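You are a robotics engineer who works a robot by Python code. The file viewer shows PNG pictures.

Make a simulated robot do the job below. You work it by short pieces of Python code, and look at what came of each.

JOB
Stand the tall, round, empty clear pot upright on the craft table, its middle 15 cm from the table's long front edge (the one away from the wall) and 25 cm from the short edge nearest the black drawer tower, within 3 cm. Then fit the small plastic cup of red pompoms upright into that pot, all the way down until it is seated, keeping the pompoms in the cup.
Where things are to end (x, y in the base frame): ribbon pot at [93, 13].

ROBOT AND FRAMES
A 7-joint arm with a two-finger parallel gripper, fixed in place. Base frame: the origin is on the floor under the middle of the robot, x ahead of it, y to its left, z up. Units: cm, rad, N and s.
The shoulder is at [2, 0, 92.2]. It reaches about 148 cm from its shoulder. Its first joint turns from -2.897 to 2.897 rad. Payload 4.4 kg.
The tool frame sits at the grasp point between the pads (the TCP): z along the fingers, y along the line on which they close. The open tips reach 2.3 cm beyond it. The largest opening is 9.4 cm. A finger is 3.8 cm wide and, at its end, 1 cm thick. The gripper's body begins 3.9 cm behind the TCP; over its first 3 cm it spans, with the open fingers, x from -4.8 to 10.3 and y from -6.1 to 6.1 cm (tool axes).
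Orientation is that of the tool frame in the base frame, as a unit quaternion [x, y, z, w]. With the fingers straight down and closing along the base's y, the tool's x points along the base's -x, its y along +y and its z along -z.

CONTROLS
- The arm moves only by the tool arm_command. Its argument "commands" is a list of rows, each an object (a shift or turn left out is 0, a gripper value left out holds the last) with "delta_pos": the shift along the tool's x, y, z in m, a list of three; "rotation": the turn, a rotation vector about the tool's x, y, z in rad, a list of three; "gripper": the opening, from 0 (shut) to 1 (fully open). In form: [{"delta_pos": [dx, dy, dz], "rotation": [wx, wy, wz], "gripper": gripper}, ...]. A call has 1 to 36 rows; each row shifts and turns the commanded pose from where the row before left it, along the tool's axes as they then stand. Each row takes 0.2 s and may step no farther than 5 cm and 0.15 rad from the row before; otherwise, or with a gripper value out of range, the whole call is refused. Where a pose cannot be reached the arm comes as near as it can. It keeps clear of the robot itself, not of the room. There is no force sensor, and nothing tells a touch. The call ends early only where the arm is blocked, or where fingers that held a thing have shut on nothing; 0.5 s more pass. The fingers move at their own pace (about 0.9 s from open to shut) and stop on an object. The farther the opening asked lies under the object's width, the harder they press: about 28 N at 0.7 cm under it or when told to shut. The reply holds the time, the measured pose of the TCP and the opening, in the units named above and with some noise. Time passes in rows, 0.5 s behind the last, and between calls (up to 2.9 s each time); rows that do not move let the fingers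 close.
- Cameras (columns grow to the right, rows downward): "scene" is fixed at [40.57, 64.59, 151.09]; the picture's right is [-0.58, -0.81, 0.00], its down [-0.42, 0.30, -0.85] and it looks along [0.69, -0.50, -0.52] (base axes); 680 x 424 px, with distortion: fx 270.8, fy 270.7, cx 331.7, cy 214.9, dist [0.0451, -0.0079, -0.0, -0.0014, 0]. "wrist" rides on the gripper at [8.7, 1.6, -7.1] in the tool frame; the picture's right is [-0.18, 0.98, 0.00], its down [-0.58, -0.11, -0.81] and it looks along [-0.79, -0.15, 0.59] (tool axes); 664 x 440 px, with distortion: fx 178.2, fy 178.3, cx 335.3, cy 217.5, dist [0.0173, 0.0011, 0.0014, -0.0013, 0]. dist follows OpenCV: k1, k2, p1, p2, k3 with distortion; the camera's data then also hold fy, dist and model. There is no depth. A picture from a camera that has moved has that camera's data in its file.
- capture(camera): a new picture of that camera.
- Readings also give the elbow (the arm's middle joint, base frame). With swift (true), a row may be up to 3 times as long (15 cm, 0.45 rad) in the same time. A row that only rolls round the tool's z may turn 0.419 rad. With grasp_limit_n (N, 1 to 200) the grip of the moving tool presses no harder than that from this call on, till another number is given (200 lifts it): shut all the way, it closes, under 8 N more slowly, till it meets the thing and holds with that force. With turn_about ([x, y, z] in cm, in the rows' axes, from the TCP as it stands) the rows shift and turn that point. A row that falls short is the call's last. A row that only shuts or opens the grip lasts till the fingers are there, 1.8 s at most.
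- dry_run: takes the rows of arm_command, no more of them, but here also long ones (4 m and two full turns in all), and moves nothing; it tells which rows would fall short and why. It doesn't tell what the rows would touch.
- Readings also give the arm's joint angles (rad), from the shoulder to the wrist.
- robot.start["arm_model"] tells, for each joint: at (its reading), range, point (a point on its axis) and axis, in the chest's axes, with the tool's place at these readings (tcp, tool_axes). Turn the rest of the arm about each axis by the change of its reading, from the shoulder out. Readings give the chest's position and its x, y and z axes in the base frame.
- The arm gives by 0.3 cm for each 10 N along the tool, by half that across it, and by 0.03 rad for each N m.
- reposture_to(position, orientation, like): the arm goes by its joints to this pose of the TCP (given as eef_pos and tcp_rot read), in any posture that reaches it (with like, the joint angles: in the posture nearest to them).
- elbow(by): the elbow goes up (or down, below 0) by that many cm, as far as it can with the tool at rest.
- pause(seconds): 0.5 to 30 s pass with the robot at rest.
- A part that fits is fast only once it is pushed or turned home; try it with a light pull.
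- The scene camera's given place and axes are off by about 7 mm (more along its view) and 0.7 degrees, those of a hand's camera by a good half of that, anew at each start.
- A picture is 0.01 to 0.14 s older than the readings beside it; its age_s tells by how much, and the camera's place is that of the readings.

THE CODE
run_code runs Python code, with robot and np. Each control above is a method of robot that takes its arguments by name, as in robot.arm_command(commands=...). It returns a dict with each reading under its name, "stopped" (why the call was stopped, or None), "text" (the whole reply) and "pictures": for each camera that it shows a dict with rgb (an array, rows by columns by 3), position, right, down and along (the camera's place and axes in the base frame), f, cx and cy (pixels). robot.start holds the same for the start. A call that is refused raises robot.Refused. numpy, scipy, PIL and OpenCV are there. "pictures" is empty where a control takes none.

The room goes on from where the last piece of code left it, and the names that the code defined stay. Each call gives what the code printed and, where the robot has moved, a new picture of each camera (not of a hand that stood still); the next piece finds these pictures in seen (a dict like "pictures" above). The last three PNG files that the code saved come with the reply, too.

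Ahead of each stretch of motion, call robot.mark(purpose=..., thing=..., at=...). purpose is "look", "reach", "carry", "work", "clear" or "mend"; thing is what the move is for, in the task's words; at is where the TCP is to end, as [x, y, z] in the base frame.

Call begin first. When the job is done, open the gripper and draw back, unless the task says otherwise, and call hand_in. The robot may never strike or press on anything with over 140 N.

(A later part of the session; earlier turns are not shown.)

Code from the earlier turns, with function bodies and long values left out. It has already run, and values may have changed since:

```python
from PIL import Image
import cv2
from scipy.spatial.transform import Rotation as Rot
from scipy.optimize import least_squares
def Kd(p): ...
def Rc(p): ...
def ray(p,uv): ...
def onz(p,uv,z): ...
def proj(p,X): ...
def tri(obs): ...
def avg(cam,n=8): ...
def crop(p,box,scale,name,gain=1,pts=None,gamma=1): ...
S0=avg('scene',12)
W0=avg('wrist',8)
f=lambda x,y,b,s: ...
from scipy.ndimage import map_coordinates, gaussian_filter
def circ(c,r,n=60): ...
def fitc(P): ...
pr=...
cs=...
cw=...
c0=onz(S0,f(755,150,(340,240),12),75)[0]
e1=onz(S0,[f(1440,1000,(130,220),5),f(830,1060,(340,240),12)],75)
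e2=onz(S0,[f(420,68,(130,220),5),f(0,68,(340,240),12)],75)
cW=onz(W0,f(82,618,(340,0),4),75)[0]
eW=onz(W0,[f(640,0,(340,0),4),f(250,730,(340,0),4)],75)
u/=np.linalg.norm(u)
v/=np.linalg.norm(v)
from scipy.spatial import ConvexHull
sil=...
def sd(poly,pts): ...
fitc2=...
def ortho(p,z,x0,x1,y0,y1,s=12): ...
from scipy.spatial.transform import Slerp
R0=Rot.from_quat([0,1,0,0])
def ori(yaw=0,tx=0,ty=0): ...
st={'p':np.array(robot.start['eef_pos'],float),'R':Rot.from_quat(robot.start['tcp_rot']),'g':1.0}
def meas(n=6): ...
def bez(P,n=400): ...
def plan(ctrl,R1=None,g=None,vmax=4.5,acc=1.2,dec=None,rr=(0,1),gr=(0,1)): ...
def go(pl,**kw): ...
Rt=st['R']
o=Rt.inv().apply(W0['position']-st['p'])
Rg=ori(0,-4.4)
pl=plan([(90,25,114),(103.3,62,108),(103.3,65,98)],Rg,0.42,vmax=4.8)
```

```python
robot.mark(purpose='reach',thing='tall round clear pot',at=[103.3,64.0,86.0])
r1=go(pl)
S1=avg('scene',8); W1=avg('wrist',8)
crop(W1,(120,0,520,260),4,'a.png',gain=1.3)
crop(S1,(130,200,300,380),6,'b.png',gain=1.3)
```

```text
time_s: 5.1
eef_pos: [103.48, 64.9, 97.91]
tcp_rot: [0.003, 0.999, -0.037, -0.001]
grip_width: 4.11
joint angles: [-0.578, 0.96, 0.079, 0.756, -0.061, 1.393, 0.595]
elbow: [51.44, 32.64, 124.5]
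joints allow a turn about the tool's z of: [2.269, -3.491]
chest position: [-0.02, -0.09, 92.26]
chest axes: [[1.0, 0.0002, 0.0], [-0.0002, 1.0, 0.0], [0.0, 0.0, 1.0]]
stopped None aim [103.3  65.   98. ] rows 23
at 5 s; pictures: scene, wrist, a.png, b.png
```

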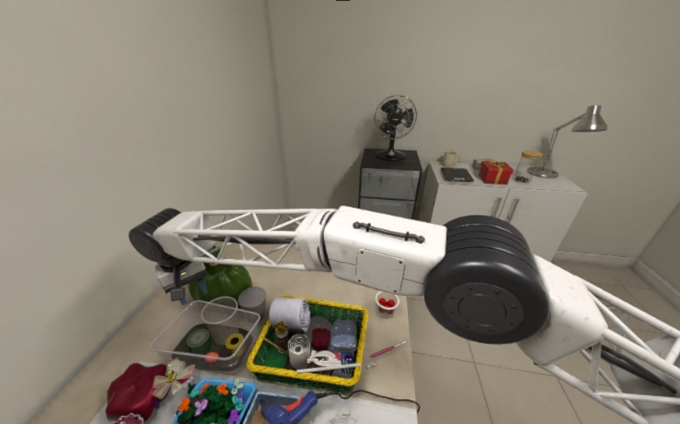

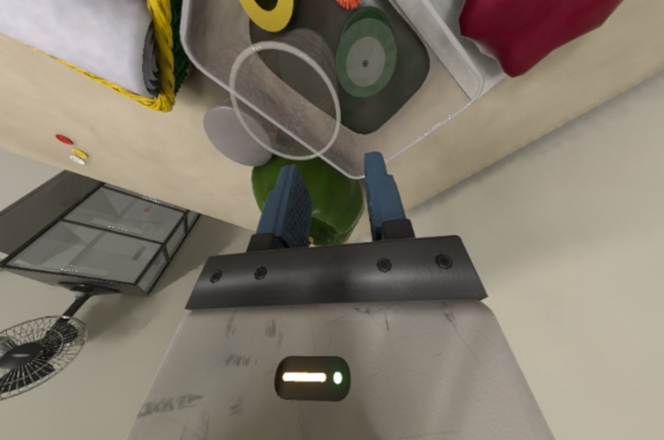

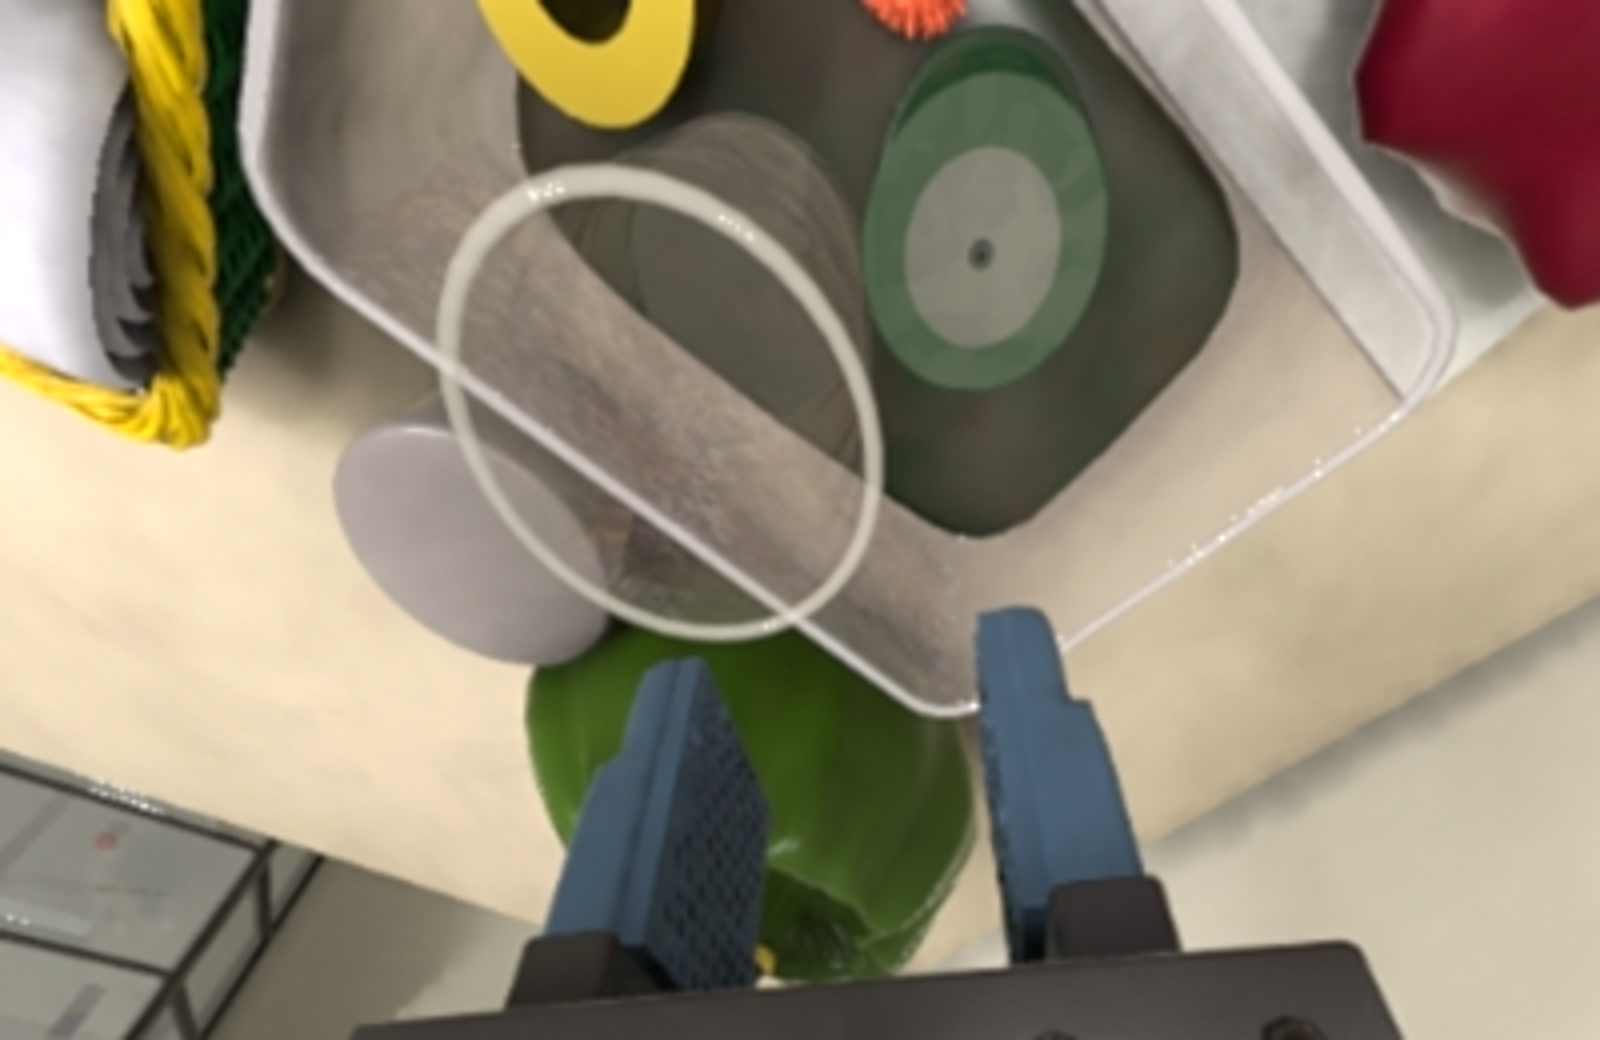

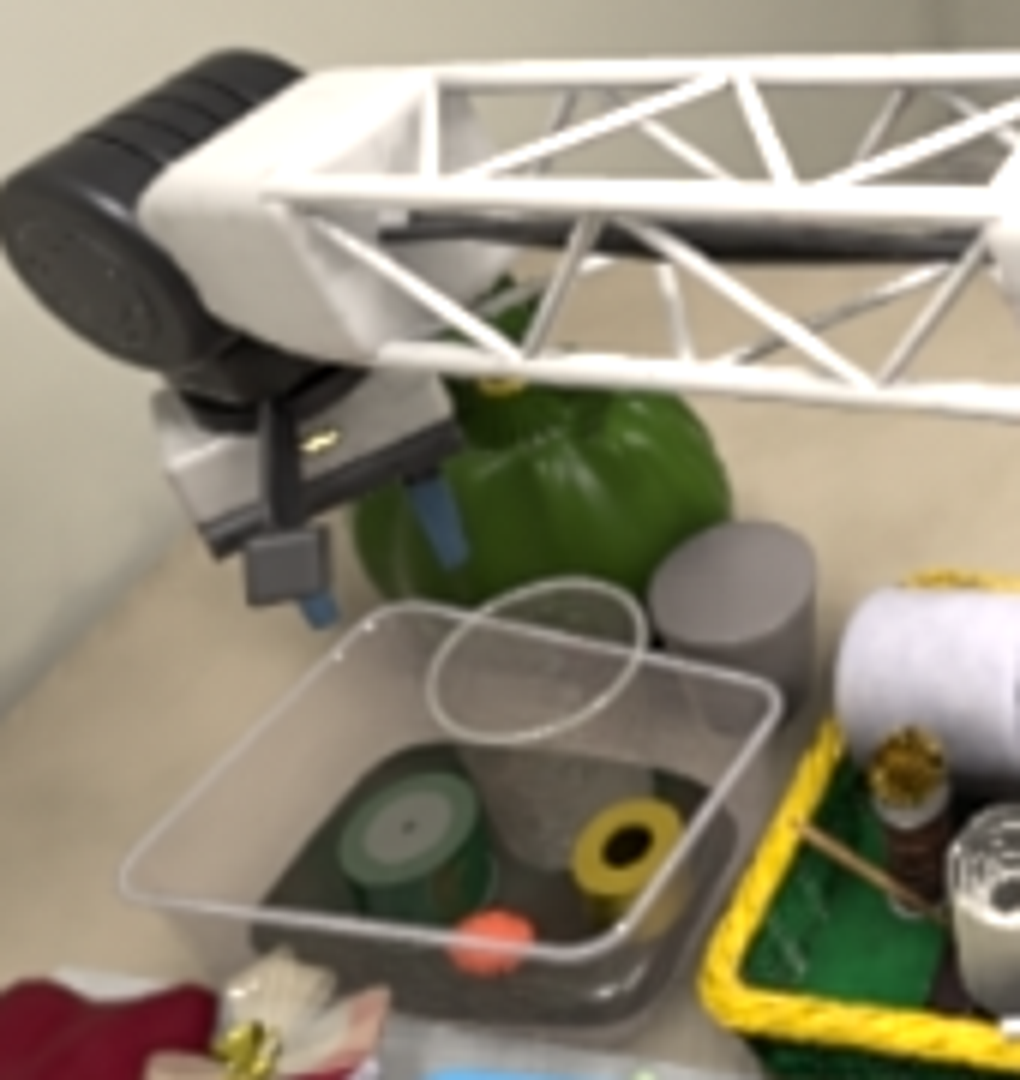

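```python
pw=[f(x,y,(120,0),4) for x,y in [(605,180),(700,205),(790,275),(850,370),(874,470),(855,555),(795,615),(720,633),(630,612),(530,540),(465,435),(447,330),(470,240),(530,195)]]
for z in [85,86,86.5,87,87.5,88,89]: print(z,fitc(onz(S0,pr,z)),fitc(onz(W1,pw,z)))
pairs={'spool':(f(482,678,(150,270),10),f(981,254,(120,0),4)),'grey':(f(1020,272,(150,270),10),f(470,545,(120,0),4)),'red':(f(164,310,(340,240),12),(63.5,138.5)),'tubc':(f(440,312,(150,270),10),f(945,712,(120,0),4)),'tubc2':(f(1095,460,(150,270),10),f(258,195,(120,0),4))}
for k,(a,b) in pairs.items(): print(k,tri([(S0,a),(W1,b)]))
print({k:W1[k] for k in ['position','right','down','along']})
R1m=Rot.from_quat(r1['tcp_rot']); print(R1m.inv().apply(W1['position']-r1['eef_pos']),R1m.inv().apply(Rc(W1)))
print(o,Rt.inv().apply(Rc(W0)))
crop(W1,(220,20,360,170),8,'a.png',gain=1.6)
crop(W1,(235,140,425,260),8,'b.png',gain=1.8)
crop(W1,(40,120,110,180),12,'c.png',gain=1.)
```

```text
85 (array([104.72,  59.44]), np.float64(4.76), np.float64(0.048)) (array([102.61,  58.62]), np.float64(5.51), np.float64(0.066))
86 (array([103.75,  59.51]), np.float64(4.69), np.float64(0.047)) (array([102.22,  59.04]), np.float64(5.23), np.float64(0.063))
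86.5 (array([103.26,  59.55]), np.float64(4.65), np.float64(0.047)) (array([102.02,  59.25]), np.float64(5.09), np.float64(0.061))
87 (array([102.78,  59.59]), np.float64(4.62), np.float64(0.046)) (array([101.83,  59.46]), np.float64(4.96), np.float64(0.059))
87.5 (array([102.29,  59.63]), np.float64(4.58), np.float64(0.046)) (array([101.63,  59.67]), np.float64(4.82), np.float64(0.058))
88 (array([101.8 ,  59.67]), np.float64(4.54), np.float64(0.046)) (array([101.43,  59.88]), np.float64(4.68), np.float64(0.056))
89 (array([100.83,  59.75]), np.float64(4.47), np.float64(0.045)) (array([101.04,  60.29]), np.float64(4.41), np.float64(0.053))
spool (array([100.13,  66.99,  83.37]), array([0.18, 0.18]))
grey (array([104.96,  49.88,  83.3 ]), array([0.2, 0.2]))
red (array([104.63,   7.57,  74.67]), array([0.12, 0.12]))
tubc (array([113.04,  64.97,  84.43]), array([0.12, 0.12]))
tubc2 (array([96.37, 50.89, 83.87]), array([0.17, 0.17]))
{'position': array([ 94.73,  67.01, 105.08]), 'right': array([ 0.1903,  0.979 , -0.0736]), 'down': array([ 0.5839, -0.0527,  0.8101]), 'along': array([ 0.7892, -0.1972, -0.5817])}
[ 8.77537813  1.5219278  -7.28697292] [[-1.84482729e-01  9.82872248e-01  5.62907002e-04]
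 [-5.82768667e-01 -1.09025306e-01 -8.05278010e-01]
 [-7.91415298e-01 -1.48948292e-01  5.92938110e-01]]
[ 8.6970626   1.47739706 -7.17      ] [[-1.85065832e-01  9.82731834e-01 -5.00000000e-04]
 [-5.81281237e-01 -1.09962781e-01 -8.06200000e-01]
 [-7.92403615e-01 -1.48985104e-01  5.91600000e-01]]
at 5 s; pictures: a.png, b.png, c.png
```

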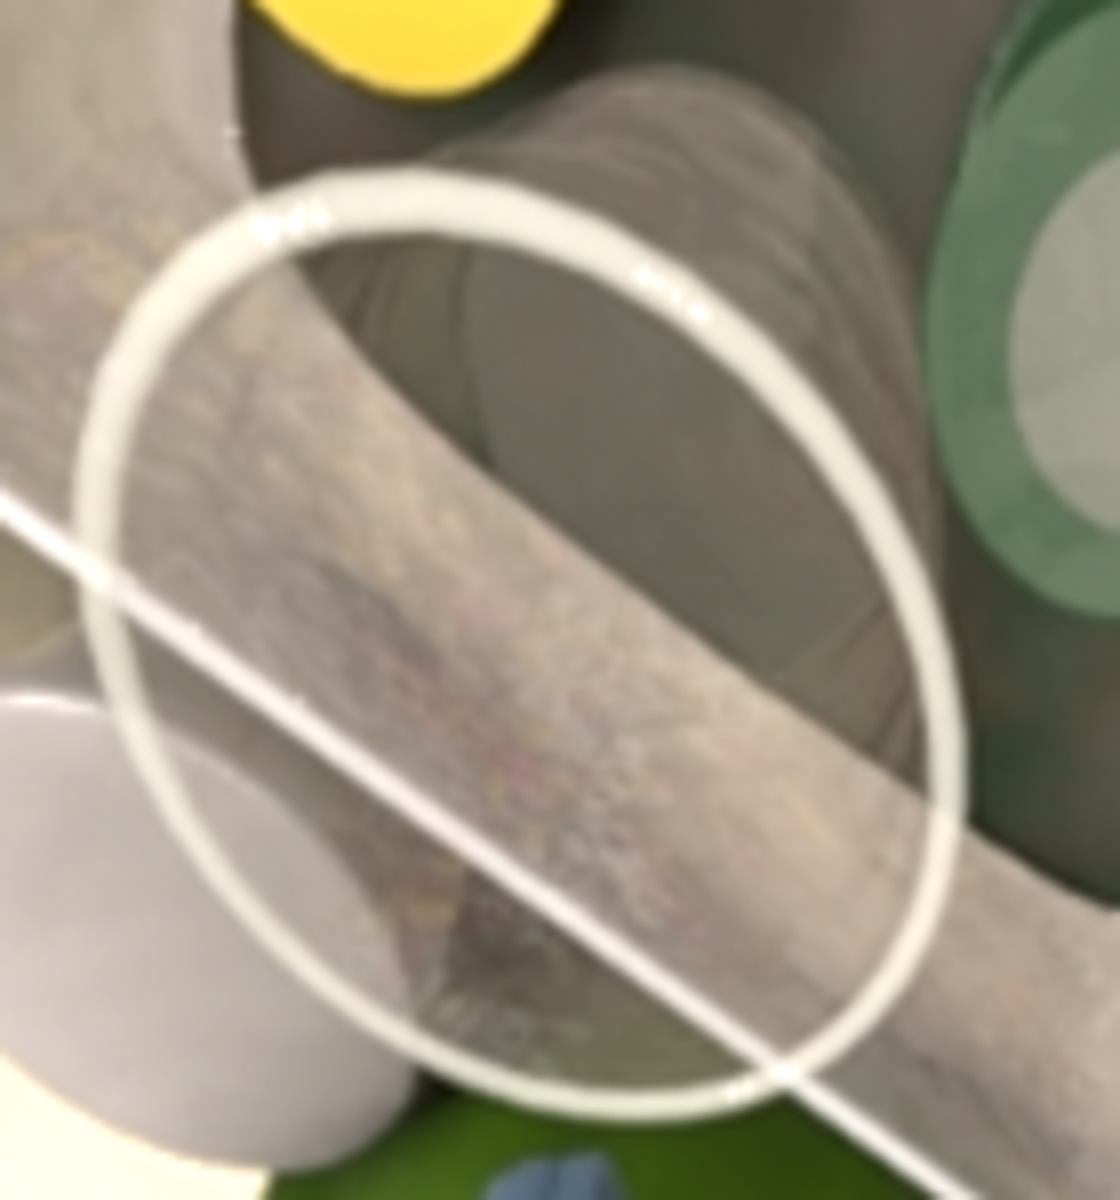

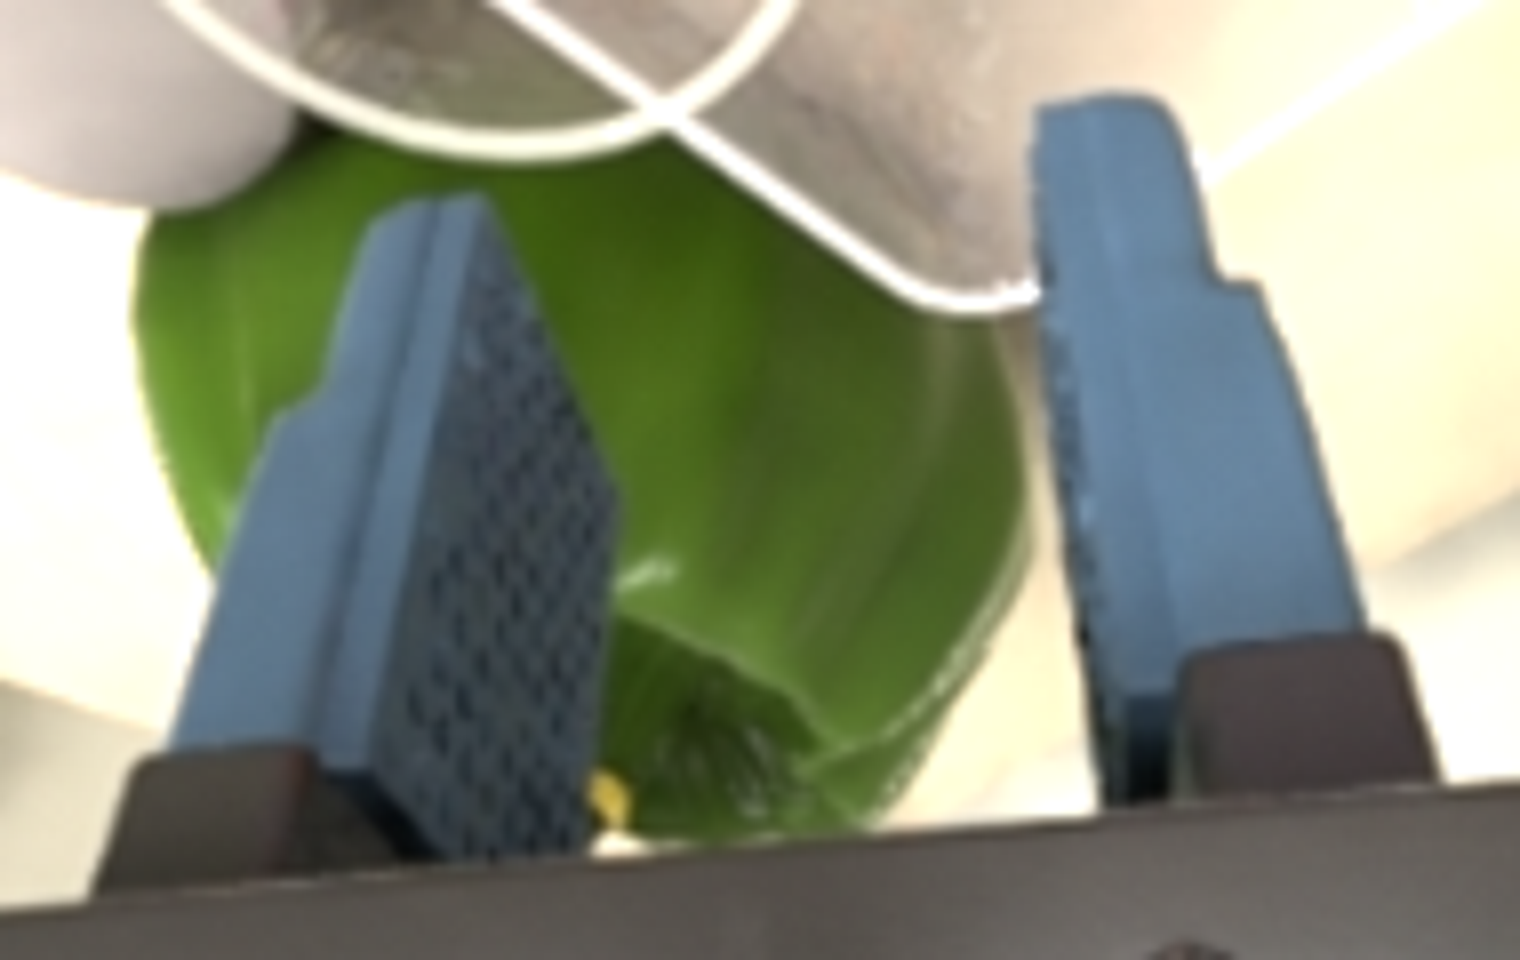

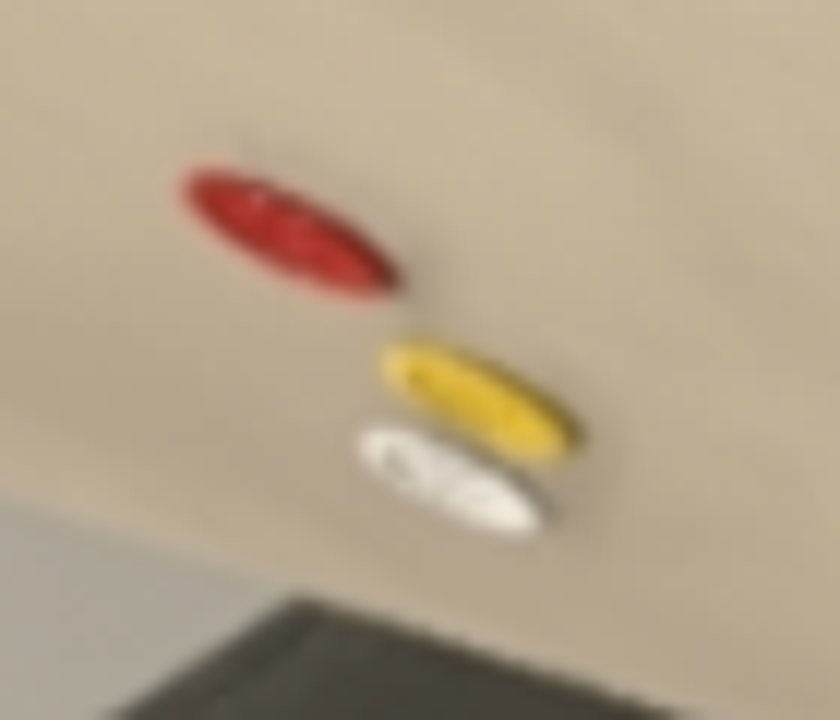

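```python
print('floor corner',tri([(S0,f(505,540,(150,270),10)),(W1,f(985,540,(120,0),4))]))
print('floor corner2',tri([(S0,f(218,845,(150,270),10)),(W1,f(1238,245,(120,0),4))]))
fw=[f(x,y,(220,20),8) for x,y in [(466,270),(466,350),(490,450),(785,665),(850,630),(885,595)]]
fo=[f(x,y,(220,20),8) for x,y in [(540,105),(600,75),(670,63),(750,85),(830,150),(890,240)]]
for z in [75.5,76.5,77.5,78.5,79.5]:
    P=onz(W1,fw,z);Q=onz(W1,fo,z); print(z,fitc(P),fitc(Q),fitc(np.r_[P,Q]),np.linalg.norm(np.r_[P,Q][:,:2]-[101.24,60.08],axis=1).round(2))
# finger-based check of the camera
Rct=R1m.inv().apply(Rc(W1))
T=dict(W1); T['position']=np.array([8.7,1.6,-7.1]); T['right'],T['down'],T['along']=Rct
obs=[(f(968,103,(170,120),4),1,4.705,1),(f(345,204,(170,120),4),1,-4.705,1),(f(443,347,(170,120),4),-1,-4.705,1),(f(936,275,(170,120),4),-1,4.705,1),
     (f(1037,105,(235,140),8),1,2.05,1),(f(487,192,(235,140),8),1,-2.05,1),(f(620,490,(235,140),8),-1,-2.05,1)]
def res(x):
    t=dict(T); t['position']=T['position']+x[:3]; t['right'],t['down'],t['along']=Rot.from_rotvec(x[3:6]).apply(Rct)
    e=[proj(t,[s*x[6],y+np.sign(y)*x[7],2.3+x[8]])[0]-uv for uv,s,y,_ in obs]
    return np.r_[np.ravel(e)/0.5,x[:3]/0.3,x[3:6]/0.005,(x[6]-1.9)/0.15,x[7]/0.08,x[8]/0.05]
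s=least_squares(res,[0,0,0,0,0,0,1.9,0,0]); print(s.x.round(3),s.fun.round(1))
```

```text
floor corner (array([111.32,  66.1 ,  75.94]), array([0.77, 0.77]))
floor corner2 (array([101.92,  73.72,  80.18]), array([0.03, 0.03]))
75.5 (array([101.5 ,  59.78]), np.float64(3.94), np.float64(0.019)) (array([101.52,  59.6 ]), np.float64(3.89), np.float64(0.015)) (array([101.56,  59.68]), np.float64(3.89), np.float64(0.042)) [4.08 4.16 4.22 4.22 4.05 3.97 3.82 3.63 3.53 3.43 3.34 3.34]
76.5 (array([101.27,  60.02]), np.float64(3.8), np.float64(0.018)) (array([101.29,  59.85]), np.float64(3.76), np.float64(0.015)) (array([101.33,  59.93]), np.float64(3.76), np.float64(0.041)) [3.85 3.86 3.84 3.86 3.79 3.78 3.8  3.7  3.66 3.62 3.55 3.52]
77.5 (array([101.04,  60.27]), np.float64(3.67), np.float64(0.017)) (array([101.06,  60.1 ]), np.float64(3.63), np.float64(0.014)) (array([101.1 ,  60.18]), np.float64(3.63), np.float64(0.039)) [3.65 3.58 3.47 3.51 3.56 3.62 3.81 3.78 3.81 3.81 3.76 3.71]
78.5 (array([100.81,  60.51]), np.float64(3.54), np.float64(0.017)) (array([100.83,  60.35]), np.float64(3.5), np.float64(0.014)) (array([100.87,  60.42]), np.float64(3.5), np.float64(0.038)) [3.49 3.33 3.12 3.19 3.35 3.49 3.84 3.87 3.96 4.   3.97 3.91]
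79.5 (array([100.58,  60.76]), np.float64(3.4), np.float64(0.016)) (array([100.6,  60.6]), np.float64(3.36), np.float64(0.013)) (array([100.64,  60.67]), np.float64(3.37), np.float64(0.036)) [3.36 3.11 2.79 2.9  3.19 3.4  3.89 3.99 4.12 4.19 4.17 4.1 ]
[-4.930e-01 -2.500e-02  1.090e-01 -4.000e-03 -2.000e-03  1.000e-03
  1.773e+00  7.800e-02 -3.000e-03] [-0.4 -1.2  0.6 -0.3 -0.5 -1.9  0.4  1.5 -0.1  0.1  0.1  1.  -0.1  0.8
 -1.6 -0.1  0.4 -0.9 -0.5  0.3 -0.8  1.  -0.1]
at 5 s; pictures: none, as the robot has not moved
```

```python
robot.mark(purpose='reach',thing='tall round clear pot',at=[101.4,64.2,87.7])
pl=plan([(101.6,64.7,94),(101.4,64.45,91),(101.4,64.2,87.7)],Rg,0.3,vmax=2.2,acc=0.9,dec=0.5)
pl[0].append({'gripper':0.0}); pl=(pl[0],pl[1],pl[2],0.0)
r2=go(pl,grasp_limit_n=16)
S2=avg('scene',6); W2=avg('wrist',6)
crop(W2,(60,0,520,300),3,'a.png',gain=1.3)
crop(S2,(150,240,280,380),8,'b.png',gain=1.3)
```

```text
time_s: 8.8
eef_pos: [101.52, 64.13, 87.63]
tcp_rot: [0.003, 0.999, -0.04, 0.001]
grip_width: 0.83
joint angles: [-0.583, 0.934, 0.157, 0.855, -0.072, 1.239, 0.613]
elbow: [51.52, 32.51, 123.65]
joints allow a turn about the tool's z of: [2.269, -3.491]
chest position: [-0.02, -0.09, 92.26]
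chest axes: [[1.0, 0.0, 0.0], [0.0, 1.0, 0.0], [0.0, 0.0, 1.0]]
stopped None aim [101.4  64.2  87.7] rows 10
at 9 s; pictures: scene, wrist, a.png, b.png
```

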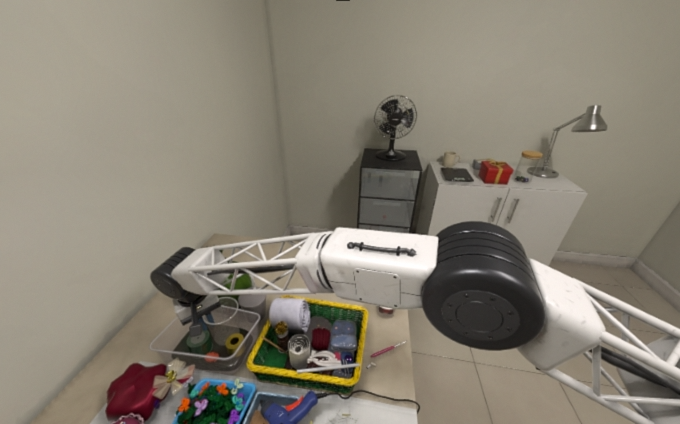

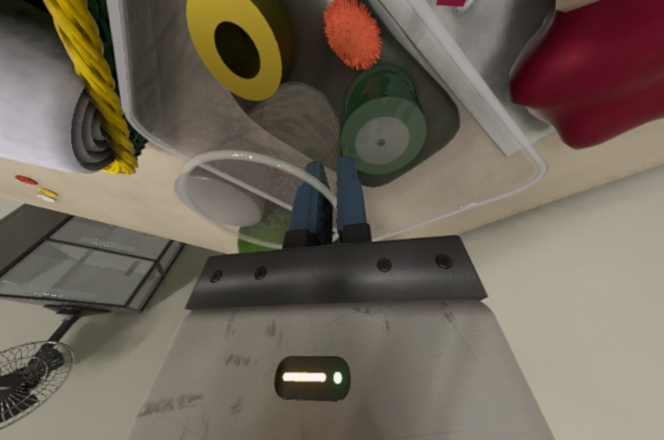

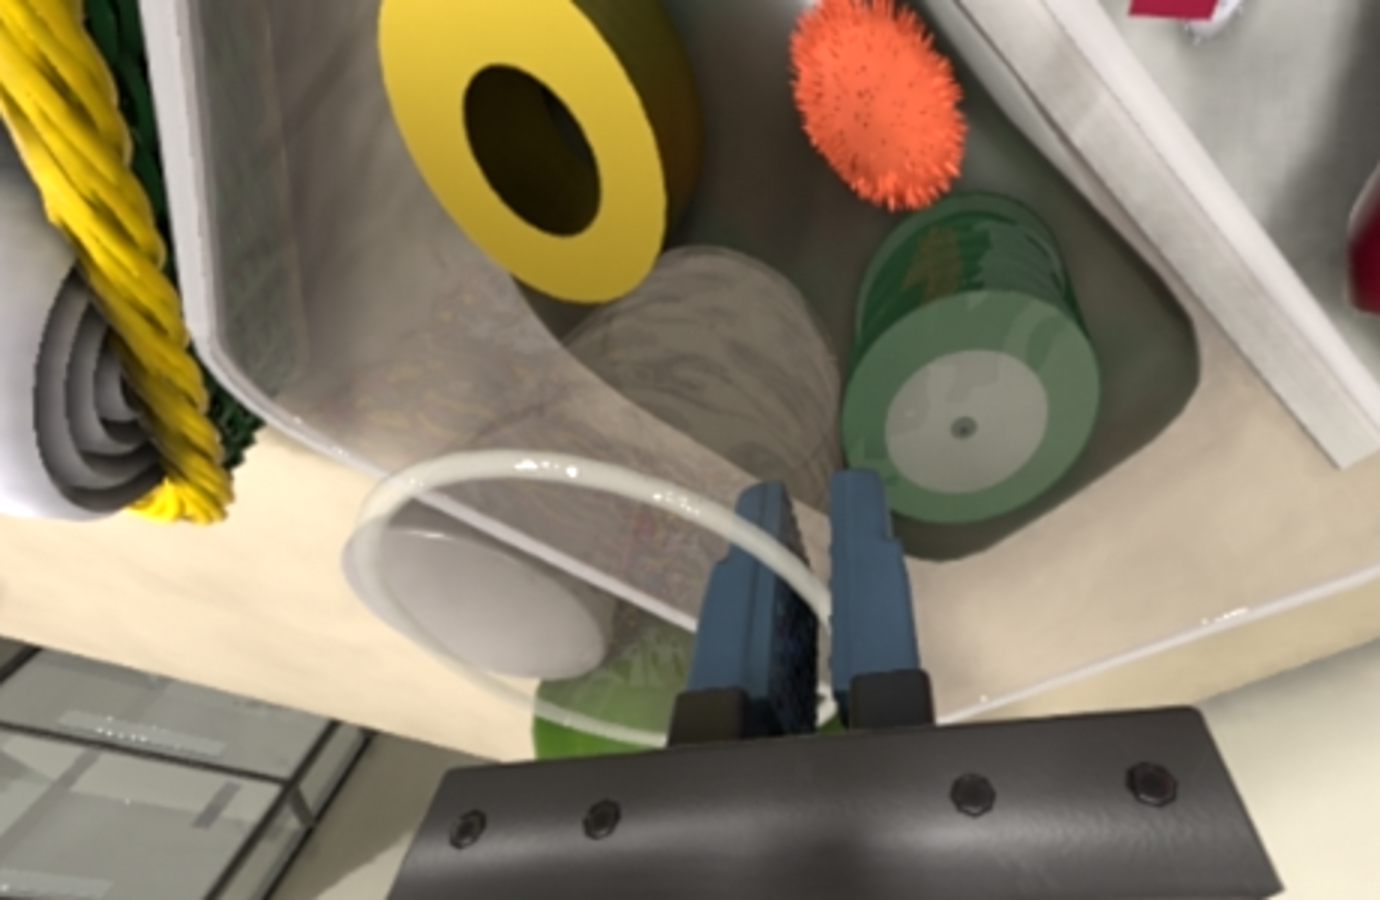

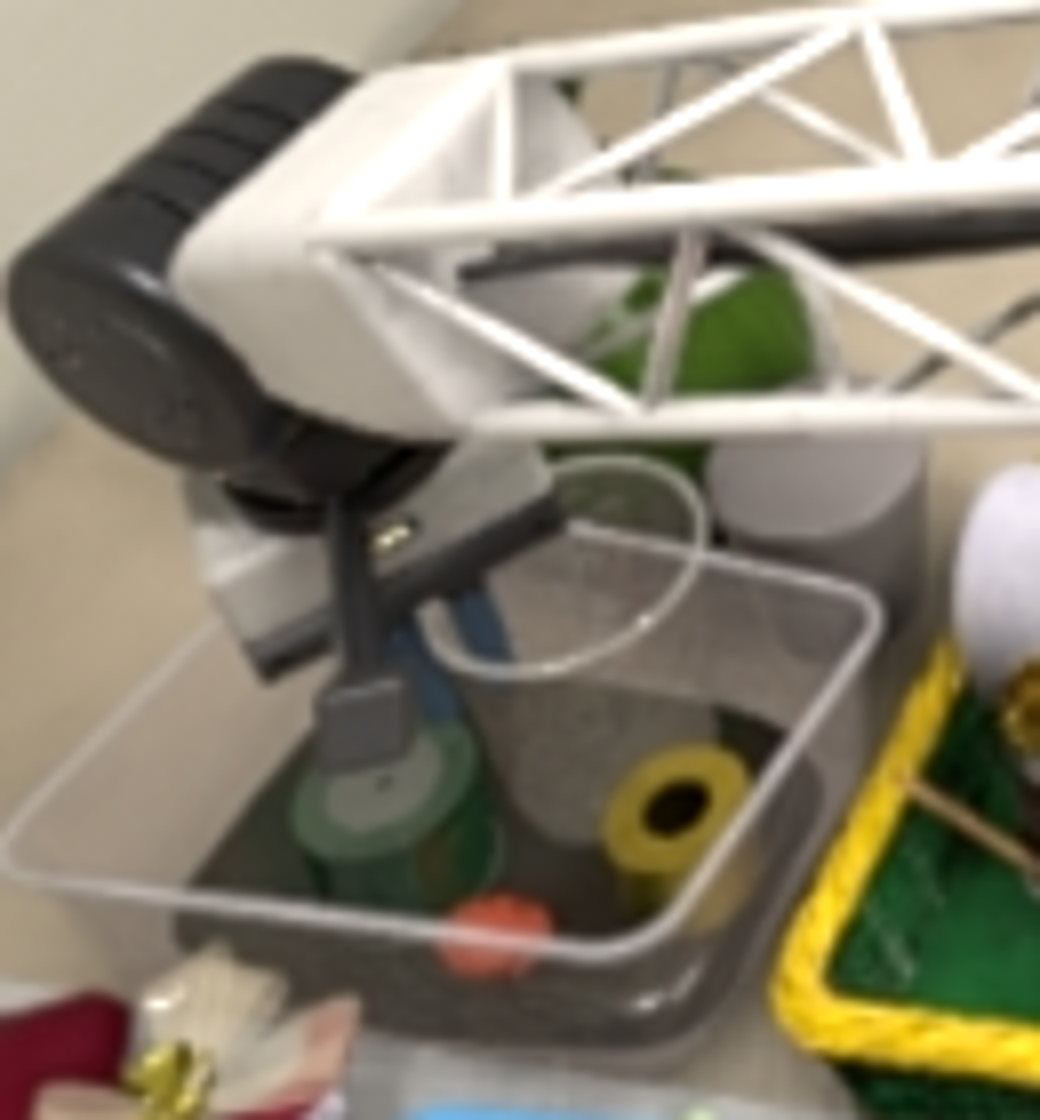

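```python
def ridge(p,P3,half=4,mode='min',thr=8):
    # subpixel centre of the bright rim band along normals of the projected curve
    g=np.array(p['rgb'],float); g=g[...,2] if mode=='min' else g.mean(2)
    uv=proj(p,P3); t=np.roll(uv,-1,0)-np.roll(uv,1,0); n=np.c_[-t[:,1],t[:,0]]; n/=np.linalg.norm(n,axis=1,keepdims=True)
    d=np.arange(-half,half+.01,.1); out=[]
    for a,b in zip(uv,n):
        q=a+d[:,None]*b; v=map_coordinates(g,[q[:,1],q[:,0]],order=3,mode='nearest'); gr=np.gradient(v,d)
        i=gr.argmax(); j=gr.argmin()
        if 0<i<j<len(d)-1 and gr[i]>thr and -gr[j]>thr: out.append(np.r_[a+b*(d[i]+d[j])/2,a+b*d[i],a+b*d[j]])
    return np.array(out)
rS=ridge(S0,circ([101.5,59.7,88.3],4.52,60),2.5); rW1=ridge(W1,circ([101.3,60.0,88.3],4.6,60),7)
cS=ridge(S0,circ([80.55,13.5,80.8],3.63,40),2.5); cW0=ridge(W0,circ([80.5,13.35,80.8],3.63,40),4)
print(len(rS),len(rW1),len(cS),len(cW0))
p2=[f(x,y,(60,0),3) for x,y in [(365,545),(378,505),(420,475),(490,462),(570,470),(680,502),(760,545),(815,595),(650,738),(590,724),(480,680)]]
pts={'spool':[('S',f(482,678,(150,270),10)),('1',f(981,254,(120,0),4)),('2',f(963,428,(60,0),3))],
'red':[('S',f(164,310,(340,240),12)),('1',f(288,235,(40,120),12)),('2',(26,179.5))],
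'white':[('S',f(181,198,(340,240),12)),('1',f(450,480,(40,120),12))],
'corner':[('S',f(755,150,(340,240),12)),('0',f(82,618,(340,0),4))],
's1':[('S',f(592,340,(340,240),12)),('0',f(256,540,(340,0),4))],
's2':[('S',f(504,308,(340,240),12)),('0',f(270,577,(340,0),4))]}
tp=np.array([8.72,1.55,-7.15])
def wfix(p,x):
    Rtool=Rc(p).T@Rct; q=dict(p); q['position']=p['position']+Rtool@x[:3]
    q['right'],q['down'],q['along']=Rot.from_rotvec(Rtool@x[3:6]).apply(Rc(p)); return q
def sfix(p,x):
    q=dict(p); q['position']=p['position']+x[:3]; q['right'],q['down'],q['along']=Rot.from_rotvec(x[3:6]).apply(Rc(p)); return q
def cres(p,uv,c,r,nrm=(0,0,1)):
    nrm=np.array(nrm,float); nrm/=np.linalg.norm(nrm); a=np.cross([0,1,0],nrm); a/=np.linalg.norm(a); b=np.cross(nrm,a)
    t=np.linspace(0,2*np.pi,360,endpoint=False); Q=proj(p,np.array(c)+r*(np.cos(t)[:,None]*a+np.sin(t)[:,None]*b))
    uv=np.array(uv); i=np.linalg.norm(uv[:,None]-Q[None],axis=2).argmin(1); tt=Q[(i+1)%360]-Q[i-1]; tt/=np.linalg.norm(tt,axis=1,keepdims=True)
    d=uv-Q[i]; return d[:,0]*tt[:,1]-d[:,1]*tt[:,0]
names=list(pts); raw={'S':S0,'0':W0,'1':W1,'2':W2}
X0=np.ravel([tri([(raw[k],uv) for k,uv in pts[n]])[0] for n in names])
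T['position']=tp
def resb(x):
    cams={k:(sfix(v,x[9:15]) if k=='S' else wfix(v,x[:6])) for k,v in raw.items()}
    e=[res(x[:9]),x[9:12]/0.6,x[12:15]/0.008]
    e+=[cres(cams['S'],rS[:,:2],x[15:18],x[18])/0.7,cres(cams['1'],rW1[:,:2],x[15:18],x[18])/2,cres(cams['S'],cS[:,:2],x[19:22],x[22])/0.7,cres(cams['0'],cW0[:,:2],x[19:22],x[22])/1.5]
    for i,n in enumerate(names):
        for k,uv in pts[n]: e.append((proj(cams[k],x[23+3*i:26+3*i])[0]-uv)/(0.4 if k=='S' else 0.8))
    return np.concatenate(e)
sb=least_squares(resb,np.r_[0,0,0,0,0,0,1.9,0,0,np.zeros(6),101.5,59.9,88.3,4.5,80.5,13.4,80.8,3.6,X0],loss='soft_l1')
xb=sb.x; np.set_printoptions(suppress=True,precision=3)
print(xb[:9],xb[9:15],xb[15:19],xb[19:23],dict(zip(names,xb[23:].reshape(-1,3))),sb.cost,sep='\n')
Wf=lambda p:wfix(p,xb[:6]); Sf=lambda p:sfix(p,xb[9:15])
s2=least_squares(lambda x:cres(Wf(W2),p2,x[:3],xb[18],[x[3],x[4],1]),[101.5,60,88.3,0,0]); print('in hand',s2.x,s2.fun)
f2=[f(x,y,(60,0),3) for x,y in [(675,250),(710,245),(750,257),(790,285),(820,330)]]
fS=sil[3:6]
for z in [75.5,76,76.5,77,77.5,78]:
    print(z,[np.linalg.norm(onz(c,q,z)[:,:2]-xb[15:17],axis=1).round(2) for c,q in [(Wf(W1),fw),(Wf(W1),fo),(Wf(W2),f2),(Sf(S0),fS)]])
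print('rim in/out',fitc(onz(Wf(W1),rW1[:,2:4],xb[17])),fitc(onz(Wf(W1),rW1[:,4:6],xb[17])))
print('cup in/out',fitc(onz(Wf(W0),cW0[:,2:4],xb[21])),fitc(onz(Wf(W0),cW0[:,4:6],xb[21])))
print('roll',tri([(Sf(S0),f(880,480,(130,220),5)),(Wf(W0),f(1295,355,(340,0),4))]))
```

```text
58 57 40 40
[-0.526  0.032  0.162 -0.001 -0.001 -0.002  1.775  0.074 -0.003]
[ 0.018  0.138  0.13   0.001 -0.001  0.004]
[101.789  60.142  88.354   4.535]
[81.086 13.534 80.582  3.625]
{'spool': array([100.731,  67.271,  82.956]), 'red': array([105.369,   7.555,  74.334]), 'white': array([109.547,   3.4  ,  74.553]), 'corner': array([ 99.239, -15.368,  74.909]), 's1': array([95.413, -3.028, 74.906]), 's2': array([98.353, -1.724, 74.93 ])}
13.024629170689897
in hand [101.391  60.157  88.337   0.019  -0.02 ] [ 0.078  0.156 -0.208 -0.31   0.351  0.135 -0.114 -0.032 -0.03   0.26
 -0.317]
75.5 [array([4.03, 4.11, 4.16, 4.18, 4.03, 3.95]), array([3.8 , 3.62, 3.53, 3.44, 3.35, 3.35]), array([3.53, 3.38, 3.2 , 3.11, 3.12]), array([3.51, 2.7 , 2.23])]
76 [array([3.92, 3.95, 3.97, 4.  , 3.9 , 3.86]), array([3.79, 3.65, 3.59, 3.53, 3.46, 3.44]), array([3.62, 3.53, 3.39, 3.3 , 3.25]), array([3.46, 2.87, 2.53])]
76.5 [array([3.81, 3.81, 3.78, 3.82, 3.77, 3.77]), array([3.78, 3.69, 3.66, 3.63, 3.56, 3.54]), array([3.72, 3.69, 3.58, 3.49, 3.38]), array([3.46, 3.08, 2.86])]
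77 [array([3.71, 3.67, 3.6 , 3.65, 3.65, 3.68]), array([3.78, 3.73, 3.73, 3.72, 3.66, 3.63]), array([3.83, 3.84, 3.77, 3.68, 3.53]), array([3.51, 3.33, 3.2 ])]
77.5 [array([3.62, 3.53, 3.42, 3.48, 3.54, 3.61]), array([3.79, 3.77, 3.81, 3.82, 3.77, 3.73]), array([3.95, 4.01, 3.96, 3.87, 3.68]), array([3.61, 3.61, 3.55])]
78 [array([3.53, 3.41, 3.24, 3.31, 3.43, 3.54]), array([3.81, 3.82, 3.88, 3.91, 3.87, 3.82]), array([4.09, 4.18, 4.15, 4.06, 3.84]), array([3.74, 3.9 , 3.91])]
rim in/out (array([101.77,  60.16]), np.float64(4.32), np.float64(0.079)) (array([101.81,  60.14]), np.float64(4.74), np.float64(0.026))
cup in/out (array([81.1 , 13.56]), np.float64(3.38), np.float64(0.044)) (array([81.08, 13.51]), np.float64(3.9), np.float64(0.06))
roll (array([90.06, 39.56, 83.01]), array([0.57, 0.57]))
at 9 s; pictures: none, as the robot has not moved
```

```python
pl=plan([(101.4,64.2,95),(101.4,64.3,104),(100,55,105.5),(95,30,104),(92.6,17,101),(92.6,17,94),(92.6,17,88.2)],Rg,None,vmax=3.8,acc=0.8,dec=0.7)
print(pl[1].round(1)); d=robot.dry_run(commands=pl[0])['text']; print(d)
if 'every row' in d:
    robot.mark(purpose='carry',thing='tall round clear pot',at=[92.6,17.0,85.4])
    r3=go(pl)
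    S3=avg('scene',10); W3=avg('wrist',8)
    crop(W3,(100,0,480,280),4,'a.png',gain=1.2)
    crop(S3,(310,210,420,330),10,'b.png',gain=1.3)
    crop(S3,(140,240,380,400),5,'c.png',gain=1.2)
```

```text
[[101.4  64.2  87.7]
 [101.4  64.2  88.3]
 [101.4  64.2  89.7]
 [101.4  64.2  91.8]
 [101.4  64.1  94.8]
 [101.3  63.8  98.4]
 [101.2  62.8 102. ]
 [100.7  59.9 104.2]
 [100.1  56.3 104.9]
 [ 99.4  52.6 105. ]
 [ 98.7  48.9 104.9]
 [ 98.   45.2 104.8]
 [ 97.3  41.5 104.6]
 [ 96.6  37.8 104.3]
 [ 95.9  34.2 104. ]
 [ 95.1  30.5 103.6]
 [ 94.4  26.9 103. ]
 [ 93.8  23.3 102.1]
 [ 93.1  20.  100.5]
 [ 92.7  17.8  97.5]
 [ 92.6  17.2  94.3]
 [ 92.6  17.   91.8]
 [ 92.6  17.   89.9]
 [ 92.6  17.   88.7]
 [ 92.6  17.   88.2]]
every row is in reach
time_s: 14.1
eef_pos: [92.84, 16.7, 88.15]
tcp_rot: [0.003, 0.999, -0.039, 0.001]
grip_width: 0.82
joint angles: [-0.197, 0.459, 0.325, 1.503, -0.101, 0.873, 0.271]
elbow: [43.48, 8.32, 143.03]
joints allow a turn about the tool's z of: [2.618, -3.142]
chest position: [-0.02, -0.09, 92.26]
chest axes: [[1.0, 0.0, 0.0], [0.0, 1.0, 0.0], [0.0, 0.0, 1.0]]
stopped None aim [92.6 17.  88.2] rows 24
at 14 s; pictures: scene, wrist, a.png, b.png, c.png
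```

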